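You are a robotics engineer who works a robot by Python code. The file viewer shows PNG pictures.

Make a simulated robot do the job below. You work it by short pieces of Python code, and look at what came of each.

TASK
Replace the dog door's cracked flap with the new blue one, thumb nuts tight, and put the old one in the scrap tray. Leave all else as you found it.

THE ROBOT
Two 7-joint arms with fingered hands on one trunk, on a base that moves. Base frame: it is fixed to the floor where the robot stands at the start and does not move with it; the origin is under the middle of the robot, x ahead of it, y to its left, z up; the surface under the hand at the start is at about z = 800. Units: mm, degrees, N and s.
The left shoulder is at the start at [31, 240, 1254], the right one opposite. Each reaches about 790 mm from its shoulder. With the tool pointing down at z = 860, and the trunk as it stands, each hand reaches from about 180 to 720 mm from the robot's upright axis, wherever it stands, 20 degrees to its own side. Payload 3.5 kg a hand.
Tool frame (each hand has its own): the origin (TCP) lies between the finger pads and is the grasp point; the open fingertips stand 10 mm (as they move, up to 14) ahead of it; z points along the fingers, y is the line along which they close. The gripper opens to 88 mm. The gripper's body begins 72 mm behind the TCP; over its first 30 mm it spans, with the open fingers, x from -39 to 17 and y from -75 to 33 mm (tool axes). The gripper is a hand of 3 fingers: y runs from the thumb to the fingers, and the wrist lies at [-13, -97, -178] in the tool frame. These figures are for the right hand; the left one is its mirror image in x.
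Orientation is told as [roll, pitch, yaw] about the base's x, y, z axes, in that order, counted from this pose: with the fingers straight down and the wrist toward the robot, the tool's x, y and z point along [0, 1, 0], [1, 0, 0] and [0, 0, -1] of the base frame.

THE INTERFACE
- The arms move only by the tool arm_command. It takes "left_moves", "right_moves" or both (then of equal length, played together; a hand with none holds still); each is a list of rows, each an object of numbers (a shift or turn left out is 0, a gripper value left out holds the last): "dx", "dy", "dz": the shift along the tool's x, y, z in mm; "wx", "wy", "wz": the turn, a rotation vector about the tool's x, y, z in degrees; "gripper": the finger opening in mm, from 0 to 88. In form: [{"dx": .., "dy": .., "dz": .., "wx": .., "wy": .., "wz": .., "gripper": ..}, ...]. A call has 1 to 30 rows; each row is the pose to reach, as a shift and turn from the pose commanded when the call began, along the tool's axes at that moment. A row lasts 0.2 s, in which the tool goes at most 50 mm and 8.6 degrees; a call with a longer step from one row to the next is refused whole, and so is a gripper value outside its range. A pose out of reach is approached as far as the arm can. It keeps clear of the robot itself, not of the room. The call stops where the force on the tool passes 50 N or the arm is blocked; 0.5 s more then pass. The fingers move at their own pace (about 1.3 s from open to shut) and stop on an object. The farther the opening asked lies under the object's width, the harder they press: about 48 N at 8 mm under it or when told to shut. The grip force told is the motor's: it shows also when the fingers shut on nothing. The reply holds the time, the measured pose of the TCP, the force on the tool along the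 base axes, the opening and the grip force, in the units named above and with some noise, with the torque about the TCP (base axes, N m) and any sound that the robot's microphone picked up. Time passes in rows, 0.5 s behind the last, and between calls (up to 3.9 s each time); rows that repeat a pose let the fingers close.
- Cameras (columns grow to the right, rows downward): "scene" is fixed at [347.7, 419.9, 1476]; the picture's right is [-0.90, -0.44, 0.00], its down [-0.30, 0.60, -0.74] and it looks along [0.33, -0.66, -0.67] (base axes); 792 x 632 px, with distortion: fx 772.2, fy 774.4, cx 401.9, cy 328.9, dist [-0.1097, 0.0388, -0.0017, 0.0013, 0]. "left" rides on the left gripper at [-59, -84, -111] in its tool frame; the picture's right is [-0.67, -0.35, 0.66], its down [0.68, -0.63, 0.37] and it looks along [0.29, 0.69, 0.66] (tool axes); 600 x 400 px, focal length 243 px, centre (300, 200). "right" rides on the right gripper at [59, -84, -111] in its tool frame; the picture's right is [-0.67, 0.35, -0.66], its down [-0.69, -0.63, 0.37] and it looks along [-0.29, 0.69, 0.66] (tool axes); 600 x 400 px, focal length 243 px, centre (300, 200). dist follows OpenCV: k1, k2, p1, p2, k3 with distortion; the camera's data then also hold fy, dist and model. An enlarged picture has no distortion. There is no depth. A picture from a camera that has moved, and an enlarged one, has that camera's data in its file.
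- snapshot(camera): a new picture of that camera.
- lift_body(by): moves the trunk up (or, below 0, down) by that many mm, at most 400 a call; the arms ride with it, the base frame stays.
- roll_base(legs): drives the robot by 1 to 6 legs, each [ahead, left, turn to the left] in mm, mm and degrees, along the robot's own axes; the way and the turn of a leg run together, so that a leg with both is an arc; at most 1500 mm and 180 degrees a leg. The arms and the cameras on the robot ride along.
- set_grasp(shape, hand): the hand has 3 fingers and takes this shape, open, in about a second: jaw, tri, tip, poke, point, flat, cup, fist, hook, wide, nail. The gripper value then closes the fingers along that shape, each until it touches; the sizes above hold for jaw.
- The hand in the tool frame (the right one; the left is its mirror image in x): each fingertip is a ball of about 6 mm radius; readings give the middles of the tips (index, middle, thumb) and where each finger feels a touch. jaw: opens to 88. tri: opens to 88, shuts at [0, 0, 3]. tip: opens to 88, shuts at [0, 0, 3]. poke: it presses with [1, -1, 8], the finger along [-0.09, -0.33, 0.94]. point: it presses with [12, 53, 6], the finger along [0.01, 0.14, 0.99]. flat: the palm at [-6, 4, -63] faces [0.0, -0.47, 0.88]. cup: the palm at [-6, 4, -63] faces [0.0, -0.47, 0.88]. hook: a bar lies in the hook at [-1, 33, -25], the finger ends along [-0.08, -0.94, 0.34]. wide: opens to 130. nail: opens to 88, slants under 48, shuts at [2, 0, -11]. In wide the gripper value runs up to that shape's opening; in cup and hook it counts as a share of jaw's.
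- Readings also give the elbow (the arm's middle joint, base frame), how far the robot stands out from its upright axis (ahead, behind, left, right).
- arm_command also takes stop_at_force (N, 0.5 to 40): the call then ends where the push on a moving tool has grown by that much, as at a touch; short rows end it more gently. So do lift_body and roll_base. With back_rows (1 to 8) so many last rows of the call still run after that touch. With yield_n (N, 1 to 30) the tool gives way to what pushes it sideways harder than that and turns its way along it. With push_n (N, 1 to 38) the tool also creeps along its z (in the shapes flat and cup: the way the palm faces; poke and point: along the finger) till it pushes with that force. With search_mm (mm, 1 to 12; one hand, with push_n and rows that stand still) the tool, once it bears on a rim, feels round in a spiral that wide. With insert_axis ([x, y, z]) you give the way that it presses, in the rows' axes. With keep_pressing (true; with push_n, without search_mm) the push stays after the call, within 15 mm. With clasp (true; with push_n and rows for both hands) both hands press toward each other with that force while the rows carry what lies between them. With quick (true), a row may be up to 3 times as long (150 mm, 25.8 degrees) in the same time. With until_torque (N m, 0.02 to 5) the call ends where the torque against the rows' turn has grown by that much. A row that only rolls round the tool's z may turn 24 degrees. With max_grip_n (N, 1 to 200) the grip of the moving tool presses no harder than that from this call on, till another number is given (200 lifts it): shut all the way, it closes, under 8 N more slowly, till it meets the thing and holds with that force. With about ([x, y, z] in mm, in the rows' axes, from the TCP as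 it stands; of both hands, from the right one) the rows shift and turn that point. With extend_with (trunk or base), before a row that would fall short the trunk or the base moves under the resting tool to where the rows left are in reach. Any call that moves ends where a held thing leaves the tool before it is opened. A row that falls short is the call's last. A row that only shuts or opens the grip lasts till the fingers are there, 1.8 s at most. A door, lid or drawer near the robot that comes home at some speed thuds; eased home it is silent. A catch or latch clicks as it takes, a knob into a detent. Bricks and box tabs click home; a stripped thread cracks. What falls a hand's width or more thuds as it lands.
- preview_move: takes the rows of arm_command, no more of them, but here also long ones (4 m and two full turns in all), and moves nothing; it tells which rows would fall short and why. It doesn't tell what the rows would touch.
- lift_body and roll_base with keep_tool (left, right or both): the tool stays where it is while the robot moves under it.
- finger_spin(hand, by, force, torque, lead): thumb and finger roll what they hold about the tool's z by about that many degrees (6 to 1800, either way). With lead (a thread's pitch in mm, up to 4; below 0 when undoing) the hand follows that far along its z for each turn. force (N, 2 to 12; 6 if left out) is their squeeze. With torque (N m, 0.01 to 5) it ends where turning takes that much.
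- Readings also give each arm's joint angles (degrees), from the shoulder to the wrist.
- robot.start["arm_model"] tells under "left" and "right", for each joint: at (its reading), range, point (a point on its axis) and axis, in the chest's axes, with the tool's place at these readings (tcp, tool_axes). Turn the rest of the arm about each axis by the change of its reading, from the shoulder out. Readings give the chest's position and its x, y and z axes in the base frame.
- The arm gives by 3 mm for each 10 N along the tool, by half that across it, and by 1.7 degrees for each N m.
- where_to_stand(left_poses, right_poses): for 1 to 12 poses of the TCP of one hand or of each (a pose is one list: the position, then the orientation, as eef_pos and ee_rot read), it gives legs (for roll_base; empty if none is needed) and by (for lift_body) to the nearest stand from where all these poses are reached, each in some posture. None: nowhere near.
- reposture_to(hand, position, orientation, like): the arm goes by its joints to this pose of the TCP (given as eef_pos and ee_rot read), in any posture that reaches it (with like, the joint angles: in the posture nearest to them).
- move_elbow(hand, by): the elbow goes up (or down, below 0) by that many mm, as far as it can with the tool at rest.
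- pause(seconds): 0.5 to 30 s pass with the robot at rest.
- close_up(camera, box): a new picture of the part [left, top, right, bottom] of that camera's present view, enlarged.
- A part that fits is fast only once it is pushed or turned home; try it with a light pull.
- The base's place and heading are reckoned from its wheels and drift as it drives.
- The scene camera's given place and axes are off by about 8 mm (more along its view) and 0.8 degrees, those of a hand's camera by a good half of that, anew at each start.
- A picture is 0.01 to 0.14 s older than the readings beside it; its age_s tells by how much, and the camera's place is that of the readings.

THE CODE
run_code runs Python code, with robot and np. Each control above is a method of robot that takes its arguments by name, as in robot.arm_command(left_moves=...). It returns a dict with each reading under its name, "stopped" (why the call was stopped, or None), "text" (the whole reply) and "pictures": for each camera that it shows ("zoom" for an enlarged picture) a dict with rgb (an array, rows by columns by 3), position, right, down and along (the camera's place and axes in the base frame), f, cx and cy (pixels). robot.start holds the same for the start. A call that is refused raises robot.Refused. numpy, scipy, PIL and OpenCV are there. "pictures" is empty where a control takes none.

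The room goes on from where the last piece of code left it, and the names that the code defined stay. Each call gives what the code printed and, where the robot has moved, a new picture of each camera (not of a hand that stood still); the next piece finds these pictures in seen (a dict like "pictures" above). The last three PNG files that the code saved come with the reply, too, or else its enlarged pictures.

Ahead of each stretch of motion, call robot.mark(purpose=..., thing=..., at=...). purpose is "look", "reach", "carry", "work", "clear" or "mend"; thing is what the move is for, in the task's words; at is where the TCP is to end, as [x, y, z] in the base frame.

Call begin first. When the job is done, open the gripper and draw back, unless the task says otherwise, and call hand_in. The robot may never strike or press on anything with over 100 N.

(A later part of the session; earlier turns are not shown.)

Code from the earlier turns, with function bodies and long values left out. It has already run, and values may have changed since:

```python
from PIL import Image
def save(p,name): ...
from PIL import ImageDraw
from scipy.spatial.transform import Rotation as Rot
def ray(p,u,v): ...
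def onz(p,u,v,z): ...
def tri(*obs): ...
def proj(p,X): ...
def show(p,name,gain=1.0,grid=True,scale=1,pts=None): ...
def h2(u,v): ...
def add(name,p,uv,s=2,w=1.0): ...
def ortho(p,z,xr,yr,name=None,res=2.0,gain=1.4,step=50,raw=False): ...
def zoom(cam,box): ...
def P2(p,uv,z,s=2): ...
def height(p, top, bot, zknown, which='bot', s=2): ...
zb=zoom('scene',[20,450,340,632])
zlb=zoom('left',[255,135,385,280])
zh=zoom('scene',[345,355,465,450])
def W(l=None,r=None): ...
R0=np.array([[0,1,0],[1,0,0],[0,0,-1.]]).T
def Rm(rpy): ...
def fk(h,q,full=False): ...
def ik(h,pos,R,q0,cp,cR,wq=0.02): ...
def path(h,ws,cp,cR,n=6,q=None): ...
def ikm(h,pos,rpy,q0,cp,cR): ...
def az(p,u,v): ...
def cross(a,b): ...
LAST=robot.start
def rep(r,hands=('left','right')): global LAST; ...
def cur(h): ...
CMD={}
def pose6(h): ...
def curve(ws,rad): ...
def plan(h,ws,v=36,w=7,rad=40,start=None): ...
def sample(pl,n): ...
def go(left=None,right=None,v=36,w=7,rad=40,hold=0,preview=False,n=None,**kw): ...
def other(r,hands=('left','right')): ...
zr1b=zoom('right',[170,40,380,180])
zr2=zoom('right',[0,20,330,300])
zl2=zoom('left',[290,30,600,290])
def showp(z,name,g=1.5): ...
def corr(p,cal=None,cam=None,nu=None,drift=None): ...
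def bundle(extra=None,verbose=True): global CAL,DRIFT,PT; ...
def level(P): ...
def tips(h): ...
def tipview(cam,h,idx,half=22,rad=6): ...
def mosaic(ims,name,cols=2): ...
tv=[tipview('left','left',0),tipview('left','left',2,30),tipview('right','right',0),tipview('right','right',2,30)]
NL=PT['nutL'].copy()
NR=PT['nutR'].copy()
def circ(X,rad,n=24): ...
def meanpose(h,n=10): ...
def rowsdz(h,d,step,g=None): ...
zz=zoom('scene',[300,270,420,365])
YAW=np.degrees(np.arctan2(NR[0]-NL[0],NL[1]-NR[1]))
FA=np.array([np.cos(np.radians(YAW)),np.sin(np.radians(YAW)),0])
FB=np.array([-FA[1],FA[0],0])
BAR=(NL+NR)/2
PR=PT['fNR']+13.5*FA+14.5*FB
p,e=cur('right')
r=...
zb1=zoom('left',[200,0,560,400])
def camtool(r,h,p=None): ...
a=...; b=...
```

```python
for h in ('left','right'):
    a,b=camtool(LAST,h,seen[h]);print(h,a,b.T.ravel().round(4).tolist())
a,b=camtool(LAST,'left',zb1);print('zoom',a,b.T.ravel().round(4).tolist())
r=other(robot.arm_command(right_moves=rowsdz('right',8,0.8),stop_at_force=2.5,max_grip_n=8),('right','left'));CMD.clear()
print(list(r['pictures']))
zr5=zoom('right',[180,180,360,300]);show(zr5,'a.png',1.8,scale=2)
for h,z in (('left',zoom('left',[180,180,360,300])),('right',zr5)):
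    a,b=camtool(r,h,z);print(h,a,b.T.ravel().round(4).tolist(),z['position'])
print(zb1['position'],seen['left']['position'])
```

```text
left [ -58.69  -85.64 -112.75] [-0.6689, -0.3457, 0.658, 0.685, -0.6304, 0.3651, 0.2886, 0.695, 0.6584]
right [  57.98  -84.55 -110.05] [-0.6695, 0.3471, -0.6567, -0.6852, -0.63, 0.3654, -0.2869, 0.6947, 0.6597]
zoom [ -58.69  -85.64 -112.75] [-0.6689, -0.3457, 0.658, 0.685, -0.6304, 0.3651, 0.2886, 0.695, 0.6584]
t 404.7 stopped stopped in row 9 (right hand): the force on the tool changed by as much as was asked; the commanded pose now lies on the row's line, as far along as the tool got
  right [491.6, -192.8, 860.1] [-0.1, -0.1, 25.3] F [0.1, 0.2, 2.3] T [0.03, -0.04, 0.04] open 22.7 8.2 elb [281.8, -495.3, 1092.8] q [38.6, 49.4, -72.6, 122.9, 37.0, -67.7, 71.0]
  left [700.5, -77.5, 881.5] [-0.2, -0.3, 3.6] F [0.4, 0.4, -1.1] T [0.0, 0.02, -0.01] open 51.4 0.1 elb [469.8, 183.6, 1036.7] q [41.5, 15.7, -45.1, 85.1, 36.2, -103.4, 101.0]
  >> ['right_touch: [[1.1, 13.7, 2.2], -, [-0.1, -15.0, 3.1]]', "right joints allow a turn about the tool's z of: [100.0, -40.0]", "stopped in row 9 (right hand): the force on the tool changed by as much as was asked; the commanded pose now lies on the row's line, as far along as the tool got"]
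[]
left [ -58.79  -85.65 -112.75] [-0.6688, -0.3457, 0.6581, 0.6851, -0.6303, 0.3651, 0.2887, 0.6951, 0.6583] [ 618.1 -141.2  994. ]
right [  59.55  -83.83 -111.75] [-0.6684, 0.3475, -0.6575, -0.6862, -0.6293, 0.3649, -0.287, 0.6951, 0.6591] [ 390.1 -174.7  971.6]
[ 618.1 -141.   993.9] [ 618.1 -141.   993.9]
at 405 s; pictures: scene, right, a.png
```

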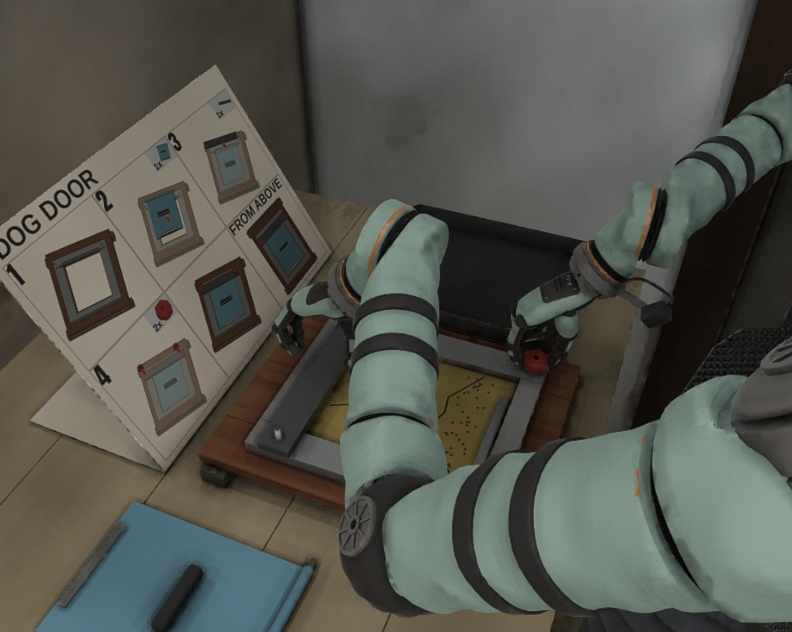

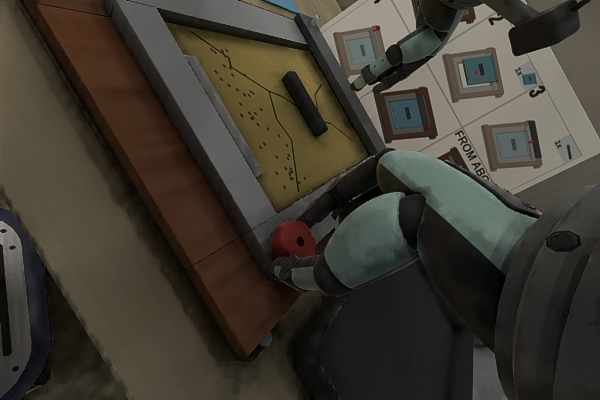

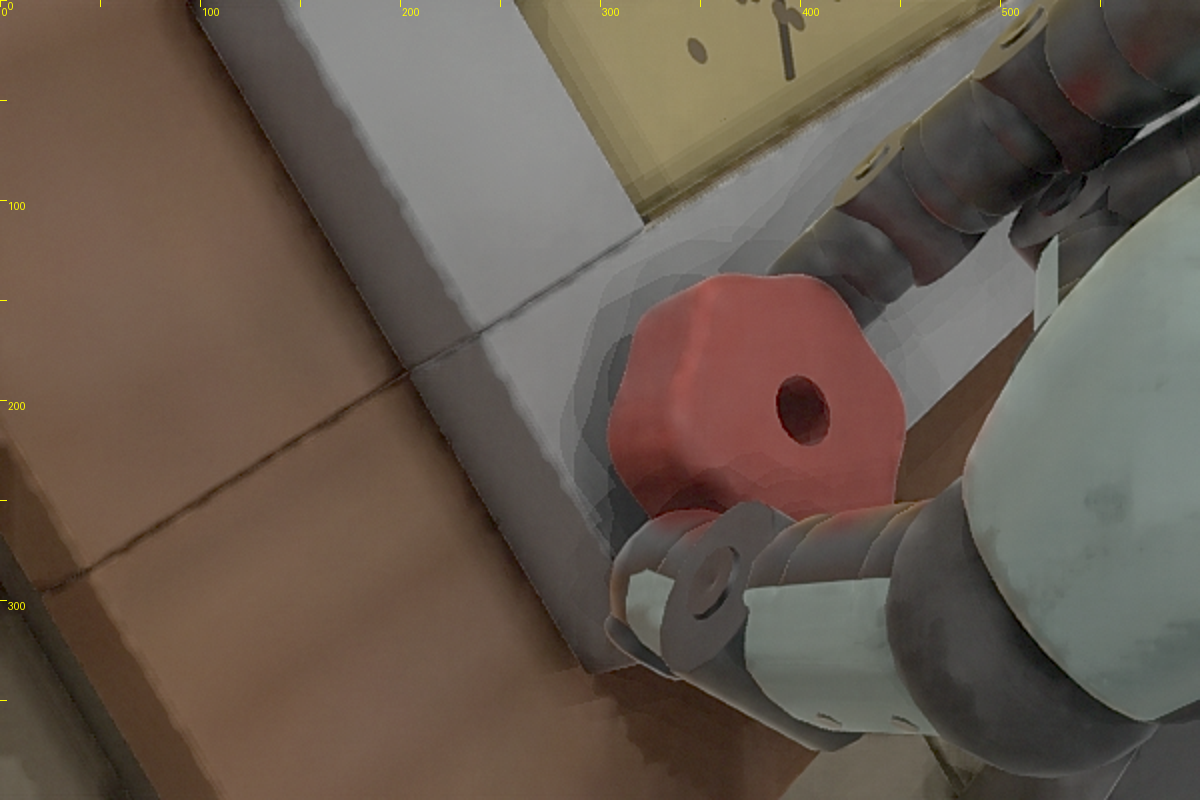

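```python
CT={'left':camtool({'left_eef_pos':np.array([664.6,39.7,961.3]),'left_ee_rot':[0,-.1,-25.1]},'left',tv[0][1]),
    'right':camtool({'right_eef_pos':np.array([674.7,-193.1,957.8]),'right_ee_rot':[-.5,.3,34.3]},'right',tv[2][1])}
print(CT)
def campose(h,p=None):
    if p is None: p=robot.snapshot(camera=h)['pictures'][h]
    M=np.array([p['right'],p['down'],p['along']]).T;U,_,Vt=np.linalg.svd(M@CT[h][1].T);R=U@Vt
    return np.r_[np.array(p['position'])-R@CT[h][0],Rot.from_matrix(R@R0.T).as_euler('xyz',degrees=True)]
print(campose('left'),pose6('left'));print(campose('right'),pose6('right'))
class NoCmd(dict):
    def __setitem__(s,k,v): pass
CMD=NoCmd()
PARKR=pose6('right');PARKRc=campose('right')
robot.mark(purpose='clear',thing='right thumb nut',at=[500,-215,925])
r=other(robot.arm_command(right_moves=[{'gripper':44}]),('right',))
zpr=zoom('right',[180,180,360,300]);show(zpr,'a.png',1.8,scale=2)
robot.mark(purpose='reach',thing='clamp bar',at=[702.2,-74.9,856.5])
p,e=cur('right')
r=go(right=[[p[0],p[1],900,25,48],[515,-205,925,15,50]],left=[[BAR[0]+.5,BAR[1],861,YAW,47]],rad=15,v=22)
r=other(robot.arm_command(left_moves=rowsdz('left',9,0.8),stop_at_force=2,max_grip_n=18),('left',))
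print(campose('left'),r['left_fingertips'])
zb1=zoom('left',[230,180,410,300]);show(zb1,'b.png',1.8,scale=2)
```

```text
{'left': (array([ -57.84,  -85.57, -111.35]), array([[-0.67,  0.69,  0.28],
       [-0.35, -0.63,  0.69],
       [ 0.65,  0.37,  0.66]])), 'right': (array([  58.73,  -82.24, -111.49]), array([[-0.67, -0.69, -0.29],
       [ 0.35, -0.63,  0.69],
       [-0.66,  0.37,  0.66]]))}
[700.56 -77.78 883.34   0.    -0.46   3.78] [700.5 -77.5 881.5  -0.2  -0.3   3.6]
[ 490.02 -192.88  860.57   -0.2    -0.17   25.29] [ 491.6 -192.8  860.1   -0.1   -0.1   25.3]
t 406.1 stopped None
  right [491.0, -192.6, 859.8] [-0.1, -0.1, 25.3] F [0.8, -0.7, -0.3] T [-0.02, -0.08, 0.02] open 43.1 0.2 elb [281.8, -495.3, 1092.8] q [38.5, 49.4, -72.6, 122.9, 36.9, -67.6, 71.0]
  >> ['left_mean force: [-0.23, 0.0, 0.11]', 'right_mean force: [-0.13, 0.09, 0.84]', "right joints allow a turn about the tool's z of: [100.0, -40.0]"]
t 407.8 stopped None
  left [701.4, -74.2, 861.7] [0.0, -0.3, 4.2] F [-0.3, -0.9, 0.5] T [-0.01, 0.04, 0.02] open 48.2 0.0 elb [466.2, 186.2, 1037.8] q [41.0, 15.7, -46.5, 82.1, 34.0, -99.3, 100.6]
  right [515.1, -207.2, 926.2] [0.2, 0.0, 14.9] F [-0.1, 0.7, -0.2] T [-0.01, 0.0, 0.0] open 50.1 0.0 elb [298.6, -502.3, 1117.7] q [43.7, 51.0, -65.8, 128.8, 49.3, -82.9, 83.7]
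  >> ["left joints allow a turn about the tool's z of: [130.0, -70.0]", "right joints allow a turn about the tool's z of: [50.0, -240.0]"]
t 410.5 stopped stopped in row 11 (left hand): the force on the tool changed by as much as was asked; the commanded pose now lies on the row's line, as far along as the tool got
  left [702.9, -76.1, 854.5] [0.0, -0.4, 4.0] F [0.0, 0.4, 0.2] T [0.0, -0.04, 0.0] open 47.9 0.1 elb [465.9, 183.7, 1035.0] q [40.9, 15.4, -47.0, 81.0, 33.0, -97.8, 100.5]
  >> ['left_touch: [-, [7.6, 28.9, 10.6], -]', "left joints allow a turn about the tool's z of: [130.0, -70.0]", "stopped in row 11 (left hand): the force on the tool changed by as much as was asked; the commanded pose now lies on the row's line, as far along as the tool got"]
[702.89 -74.74 856.73   0.07  -0.47   4.2 ] [[-5.3, 28.5, 3.1], [8.4, 29.8, 3.0], [-0.5, -31.0, 3.1]]
at 410 s; pictures: scene, right, left, a.png, b.png
```

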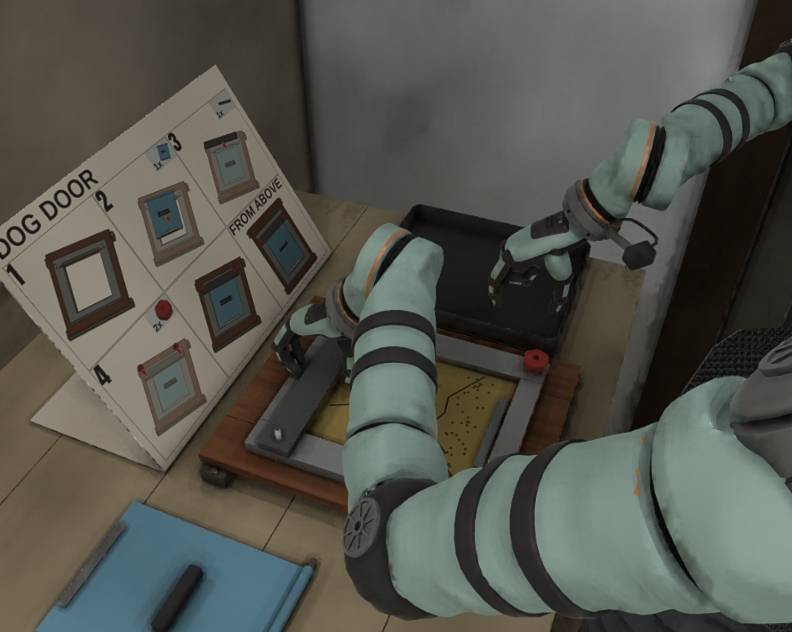

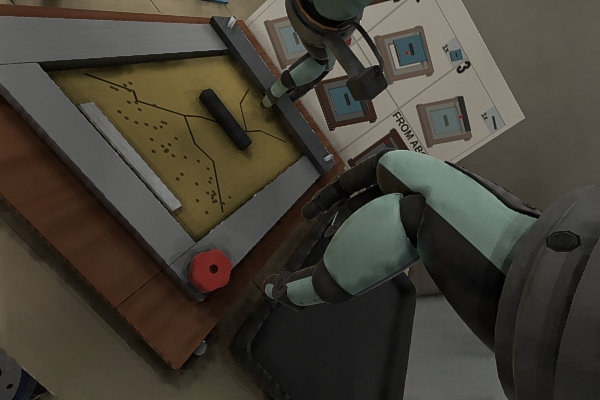

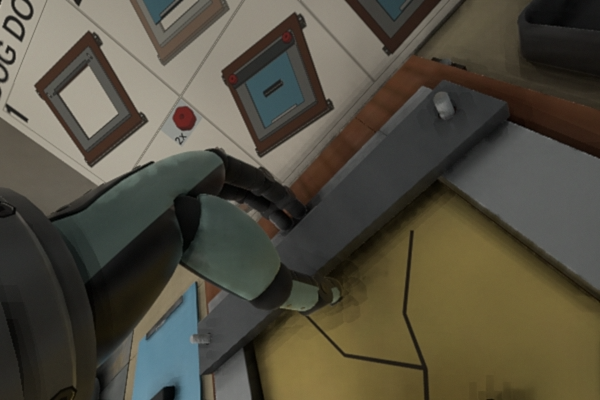

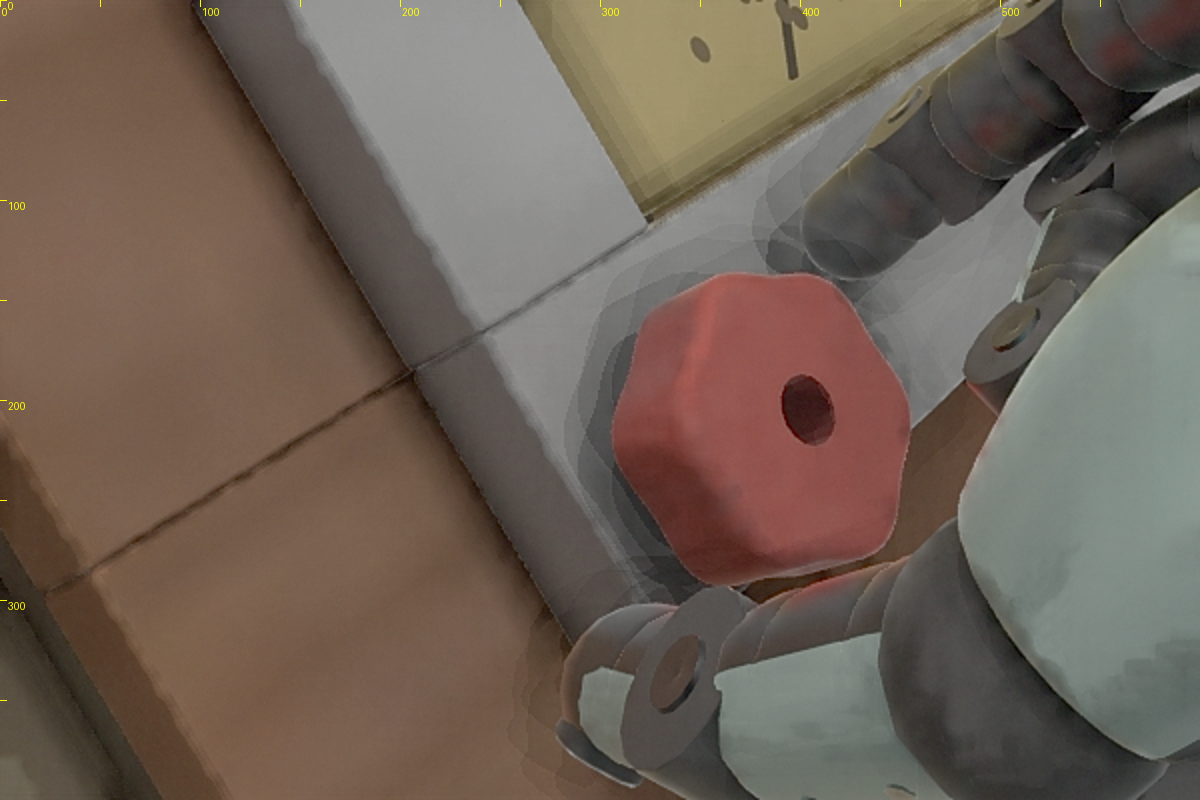

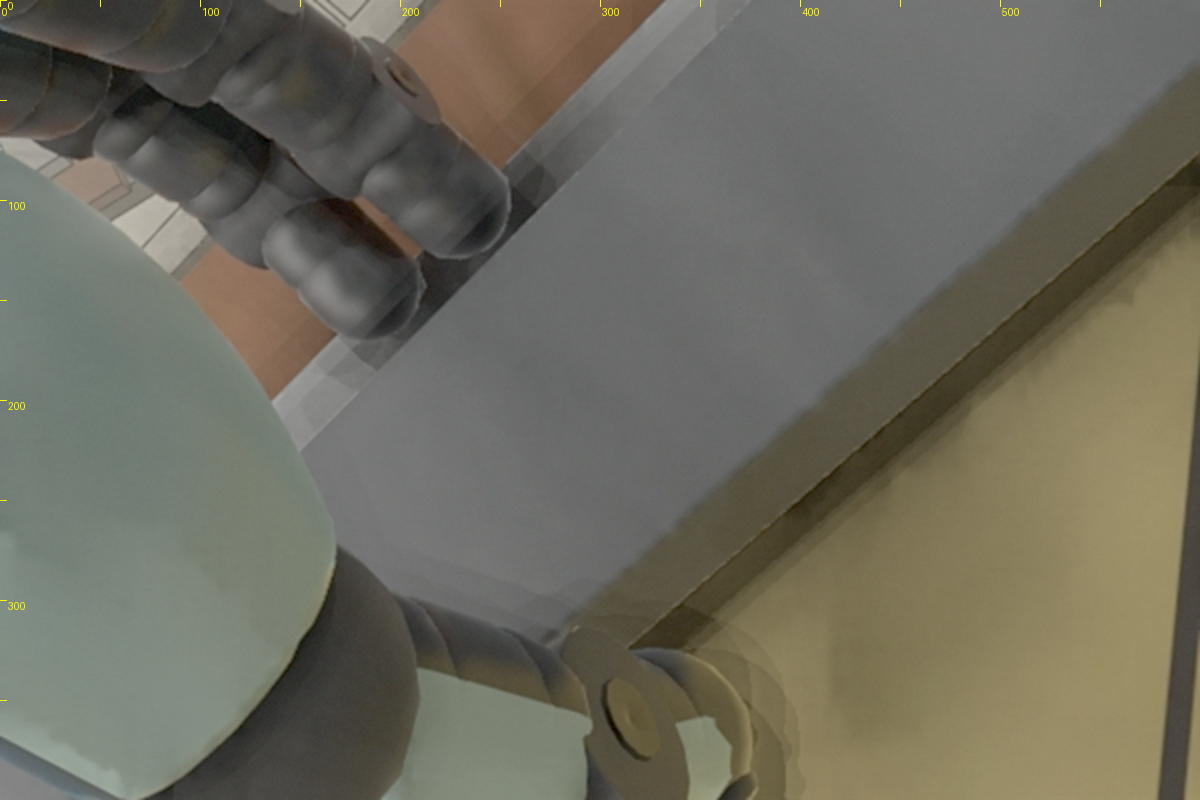

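```python
_pose6r=pose6
def pose6(h): return campose(h)
robot.mark(purpose='carry',thing='clamp bar',at=[480,195,811])
r=other(robot.arm_command(left_moves=[{'dz':-.3,'gripper':20}]*5,max_grip_n=18),('left',))
BARG=campose('left');print(BARG,r['left_fingertips'])
zbarR0=zoom('left',[400,65,520,145]);zbarL0=zoom('left',[170,300,290,380])
show(zbarR0,'a.png',1.8,scale=2);show(zbarL0,'b.png',1.8,scale=2)
```

```text
t 412.9 stopped None
  left [702.7, -75.6, 854.4] [-0.1, -0.4, 4.0] F [0.8, -1.4, 1.6] T [0.0, -0.06, -0.02] open 28.8 18.4 elb [463.5, 183.2, 1034.3] q [40.8, 15.6, -47.0, 81.1, 33.0, -97.6, 100.4]
  >> ['left_mean force: [0.65, -0.36, 1.27]', 'left_touch: [[-5.0, 17.9, 4.3], [9.7, 17.2, 3.1], [0.4, -18.6, 2.6]]', 'right_mean force: [0.34, 0.01, -0.23]', "left joints allow a turn about the tool's z of: [130.0, -70.0]"]
[703.44 -76.5  856.13   0.02  -0.44   4.02] [[-4.1, 19.4, 3.3], [10.1, 21.6, 2.2], [0.1, -22.7, 3.8]]
at 413 s; pictures: scene, left, a.png, b.png
```

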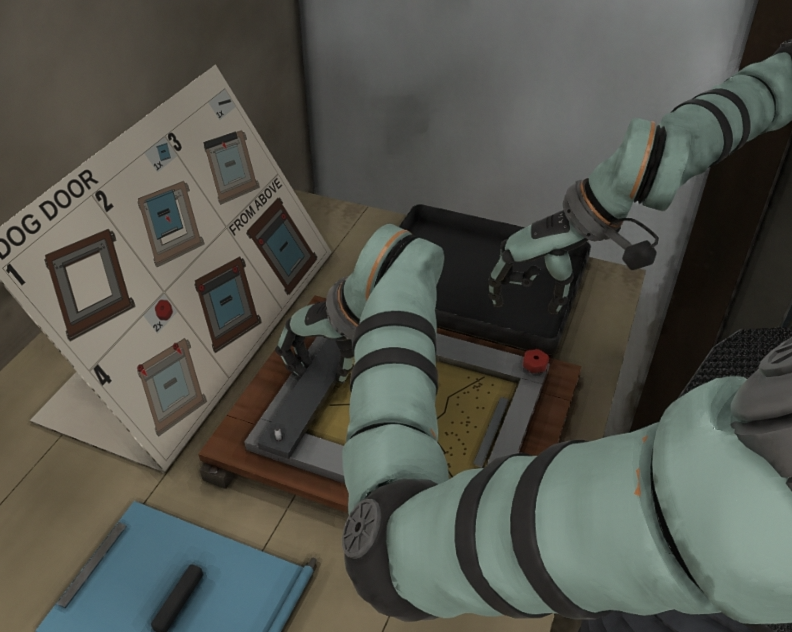

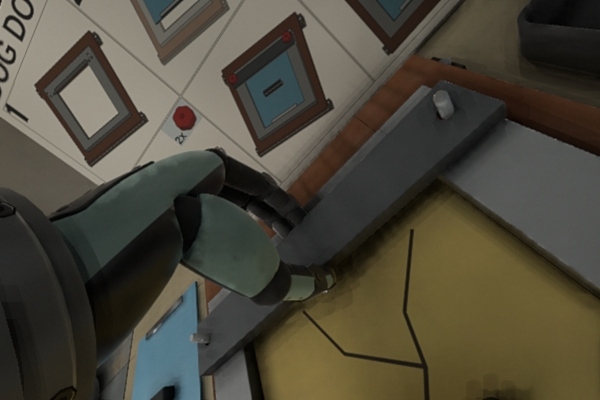

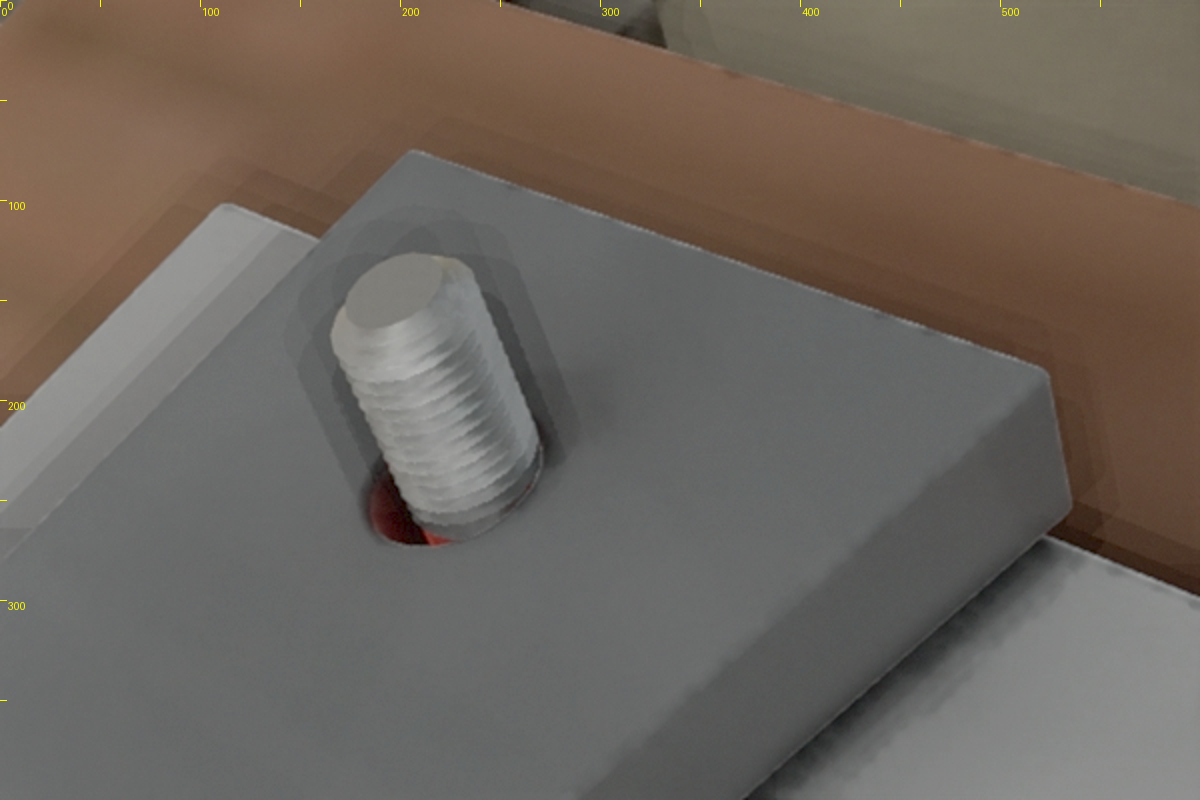

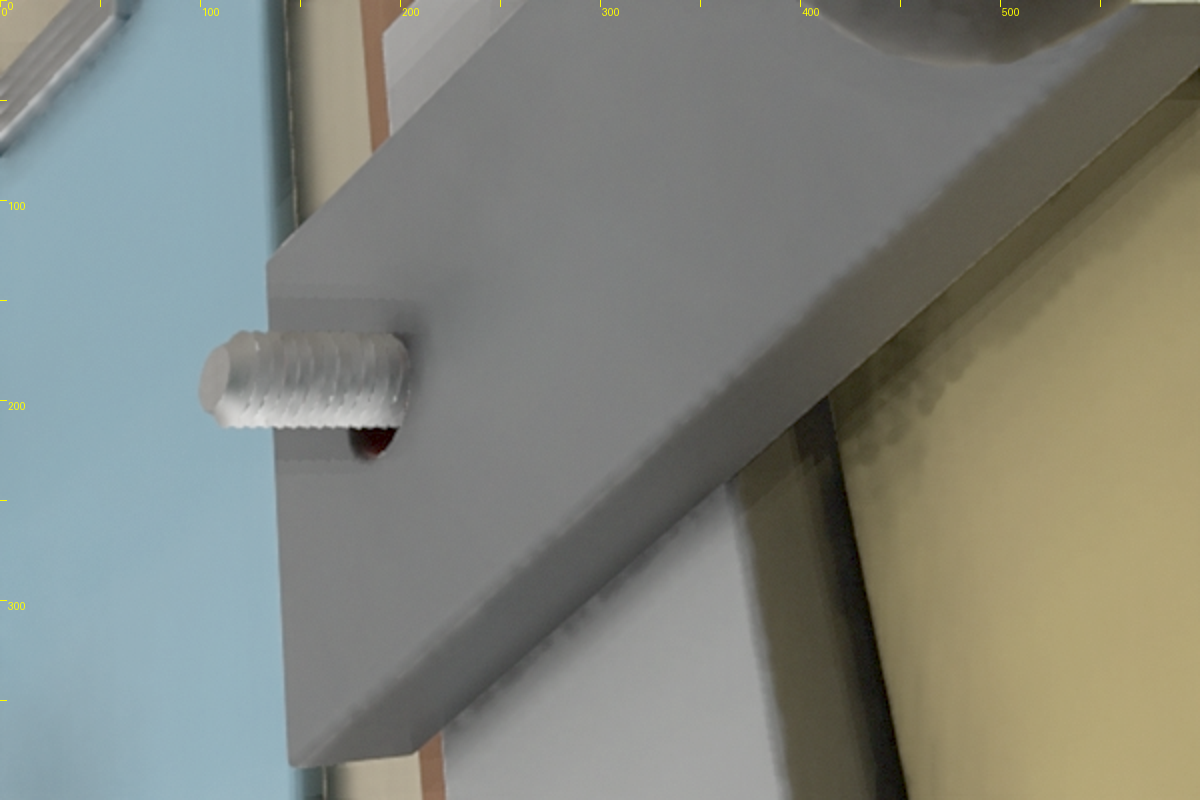

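```python
def pose6(h):
    a=campose(h);b=_pose6r(h);b[3:]=a[3:]+(b[3:]-a[3:]+180)%360-180
    return (a+b)/2
r=other(robot.arm_command(left_moves=rowsdz('left',-34,4),stop_at_force=12,max_grip_n=18),('left',))
zbarR1=zoom('left',[400,65,520,185]);zbarL1=zoom('left',[170,290,290,390])
show(zbarR1,'a.png',1.8,scale=2);show(zbarL1,'b.png',1.8,scale=2)
```

```text
t 415.4 stopped None
  left [703.9, -74.1, 889.1] [0.0, -0.2, 4.1] F [0.5, 0.4, -0.1] T [0.01, 0.0, 0.0] open 28.7 18.1 elb [468.2, 184.2, 1036.3] q [41.1, 15.3, -43.1, 86.0, 36.4, -105.1, 100.2]
  >> ['left_touch: [[-4.0, 16.7, 2.6], [9.6, 17.2, 2.4], [1.2, -18.8, 2.7]]', "left joints allow a turn about the tool's z of: [140.0, -70.0]"]
at 415 s; pictures: scene, left, a.png, b.png
```

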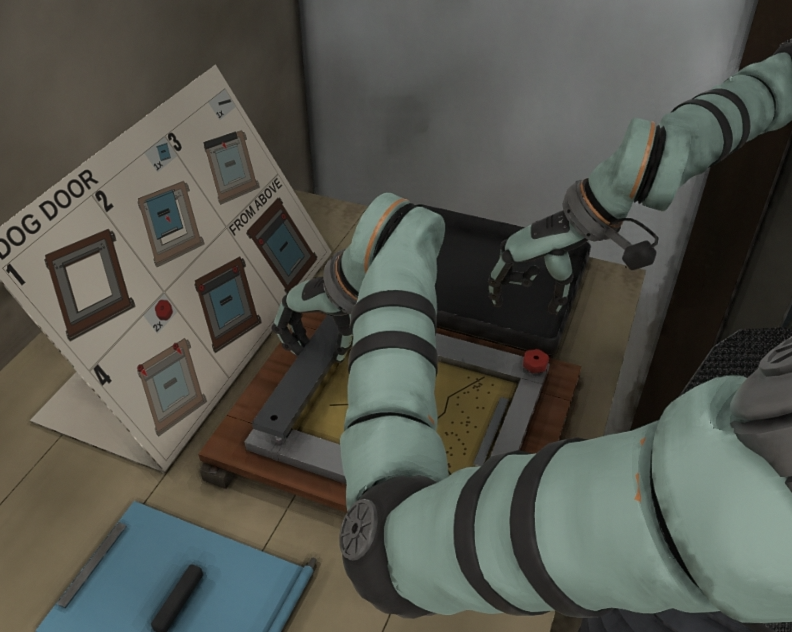

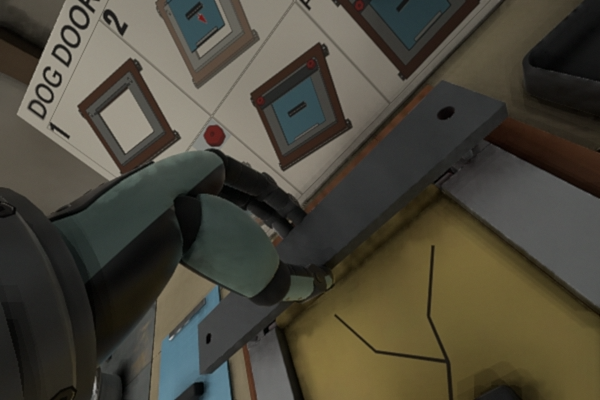

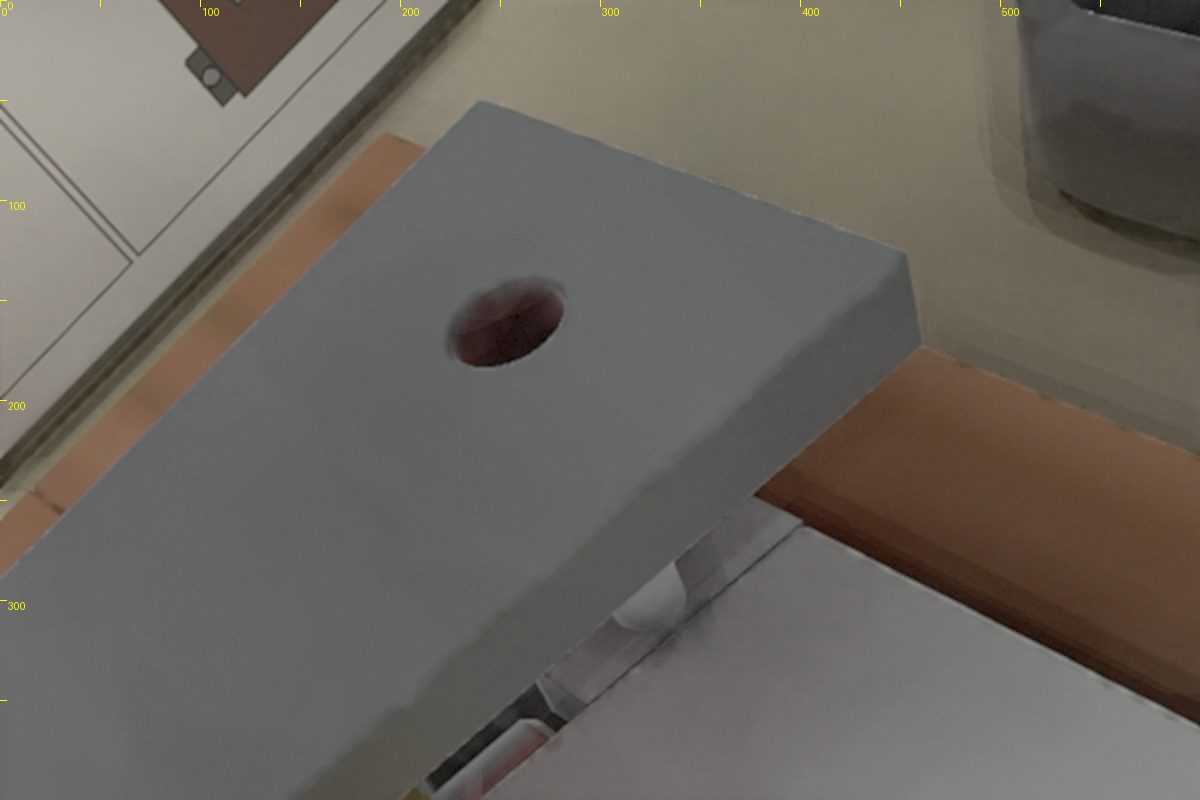

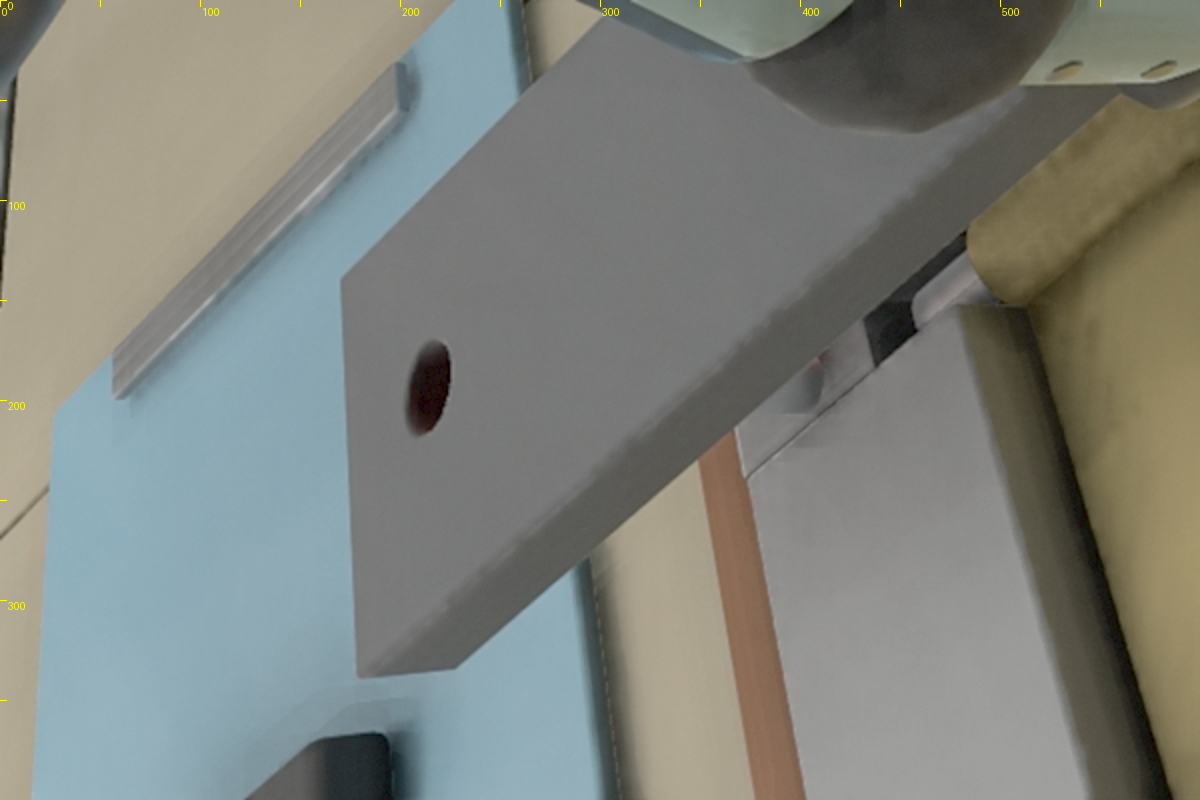

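```python
def boxpts(c,yaw,la,lb,z0,z1):
    a=np.array([np.cos(np.radians(yaw)),np.sin(np.radians(yaw)),0]);b=np.array([-a[1],a[0],0])
    return [np.array([c[0],c[1],z])+sa*la/2*a+sb*lb/2*b for z in (z0,z1) for sa,sb in ((1,1),(1,-1),(-1,-1),(-1,1))]
def draw(z,segs,gain=1.6,scale=2,crop=None,q=None):
    a=((np.asarray(z['rgb'])/255.)**(1/gain)*255).astype('uint8');im=Image.fromarray(a).resize((a.shape[1]*scale,a.shape[0]*scale),Image.BICUBIC);d=ImageDraw.Draw(im)
    q=q or corr(z);allp=[]
    for A,B in segs:
        u=(proj(q,[A,B])+.5)*scale-.5;d.line([tuple(u[0]),tuple(u[1])],fill=(0,255,0));allp+=list(u)
    if crop:
        allp=np.array(allp);c=(allp.min(0)+allp.max(0))/2;im=im.crop((int(c[0]-crop[0]/2),int(c[1]-crop[1]/2),int(c[0]+crop[0]/2),int(c[1]+crop[1]/2)))
    return im
def boxseg(P): return [(P[i+k],P[(i+1)%4+k]) for k in (0,4) for i in range(4)]+[(P[i],P[i+4]) for i in range(4)]
C=np.mean([P2(zh,uv,851) for uv in [(555,830),(700,868),(845,280),(980,315)]],0);print(C,(C-BAR)@FA,(C-BAR)@FB)
HY=BAR+((C-BAR)@FA)*FA
sg=boxseg(boxpts(HY,YAW,14,70,839,852))
mosaic([draw(zh,sg,scale=1,crop=(500,500)),draw(zr2,sg,scale=3,crop=(500,500)),draw(zl2,sg,scale=3,crop=(500,500))],'a.png',3)
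print('blue yaw',np.degrees(np.arctan2(*(PT['blueFR']-PT['blueSl'])[[1,0]])),np.degrees(np.arctan2(*(PT['blueFL']-PT['blueFR'])[[1,0]]))-90)
C2=np.mean([P2(zb,uv,818) for uv in [(665,1075),(725,1095),(862,780),(915,798)]],0);print(C2)
sg=boxseg(boxpts(C2,YAW,14,70,805.5,818.5))
mosaic([draw(zb,sg,scale=2,crop=(500,500)),draw(zr1b,sg,scale=4,crop=(500,500)),draw(zlb,sg,scale=4,crop=(500,500))],'b.png',3)
```

```text
[604.89 -83.38 851.  ] -97.63433958202025 -1.2318909028999436
blue yaw 4.084084909194991 4.093740798102658
[699.32 206.8  818.  ]
at 415 s; pictures: a.png, b.png
```

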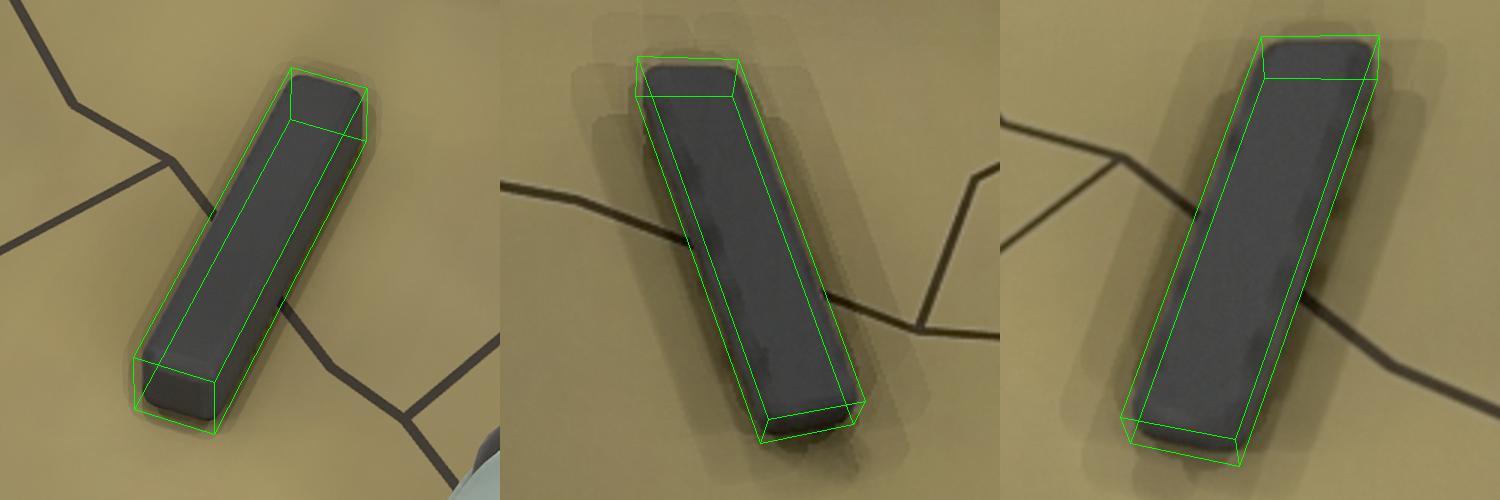

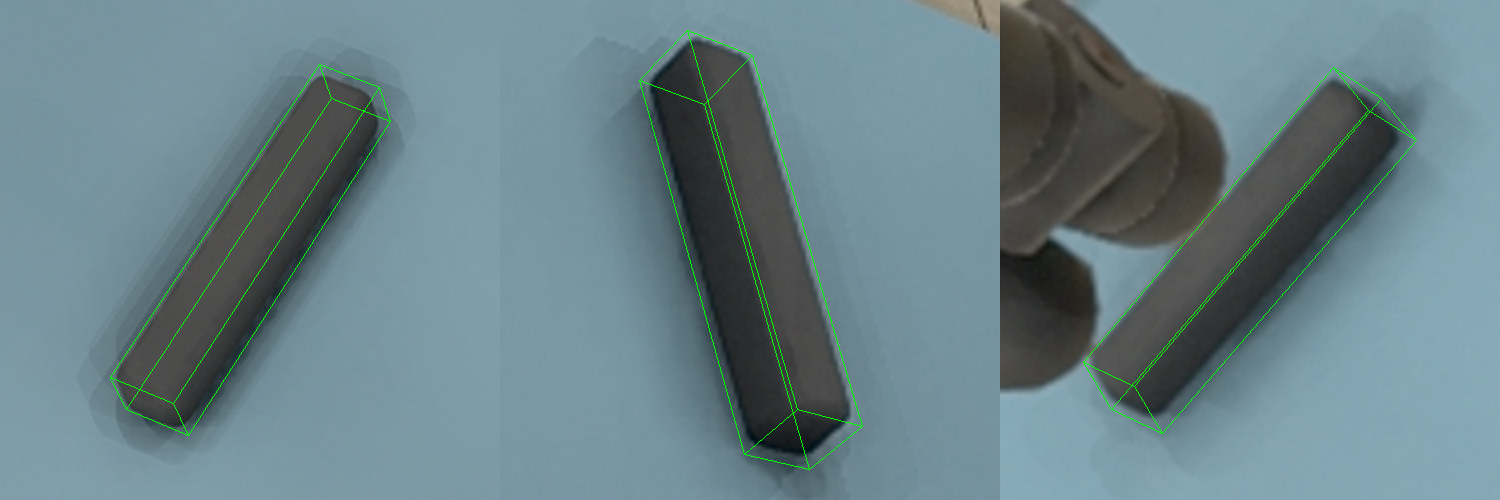

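```python
HB=np.array([699.4,207.3,805.5])
robot.mark(purpose='carry',thing='clamp bar',at=[480,195,811])
r=other(robot.set_grasp(shape='jaw',hand='right'),())
r=go(left=[[690,-55,905,2],[560,130,895,-20],[480,195,850,-30],[480,195,815,-30]],right=[[545,-170,920,10,70],[HY[0],HY[1],895,YAW,36],[HY[0],HY[1],868,YAW,32]],rad=[30,40,20],v=28,max_grip_n=18)
r=other(robot.arm_command(left_moves=rowsdz('left',9,0.8),stop_at_force=2.5,max_grip_n=18),('left',))
print(pose6('left'),pose6('right'))
zsA=zoom('scene',[225,385,345,480]);zsB=zoom('scene',[300,270,420,365]);show(zsA,'a.png',1.6,scale=2);show(zsB,'b.png',1.6,scale=2)
zrA=zoom('right',[130,100,430,360]);draw(zrA,boxseg(boxpts(HY,YAW,14,70,839,852)),gain=1.8).save('c.png')
```

```text
t 416.3 stopped None
  >> ['left_touch: [[-4.7, 17.0, 3.1], [10.7, 16.8, 3.0], [1.2, -18.5, 2.7]]']
t 421.8 stopped None
  left [478.5, 194.7, 817.4] [0.1, 0.1, -29.8] F [0.1, -0.7, -1.3] T [0.0, 0.01, 0.02] open 28.6 17.8 elb [270.0, 470.2, 1126.0] q [-14.3, 68.1, -37.9, 129.0, 16.3, -46.4, 64.7]
  right [604.4, -80.8, 869.1] [-0.3, 0.2, 4.2] F [-0.6, 0.1, 0.0] T [-0.01, 0.02, -0.01] open 32.1 0.1 elb [378.7, -357.1, 1063.9] q [50.5, 18.4, -69.9, 94.4, 42.7, -88.9, 94.0]
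  >> ['left_touch: [[-3.6, 17.1, 3.5], [9.7, 17.1, 3.0], [0.5, -18.8, 3.4]]', "left joints allow a turn about the tool's z of: [40.0, -100.0]", "right joints allow a turn about the tool's z of: [60.0, -140.0]"]
t 424.5 stopped stopped in row 11 (left hand): the force on the tool changed by as much as was asked; the commanded pose now lies on the row's line, as far along as the tool got
  left [479.3, 193.6, 809.8] [0.1, 0.1, -29.8] F [0.2, -0.1, -0.1] T [-0.03, 0.02, 0.04] open 28.6 18.1 elb [269.6, 469.7, 1119.6] q [-14.1, 67.3, -38.3, 127.8, 15.7, -45.7, 64.2]
  >> ['left_touch: [[-4.6, 16.9, 3.6], [10.0, 16.9, 2.9], [0.6, -18.8, 2.3]]', "left joints allow a turn about the tool's z of: [40.0, -100.0]", "stopped in row 11 (left hand): the force on the tool changed by as much as was asked; the commanded pose now lies on the row's line, as far along as the tool got"]
[479.21 193.57 809.68   0.1    0.04 -29.82] [604.41 -81.1  869.16  -0.32   0.15   4.27]
at 424 s; pictures: scene, right, left, a.png, b.png, c.png
```

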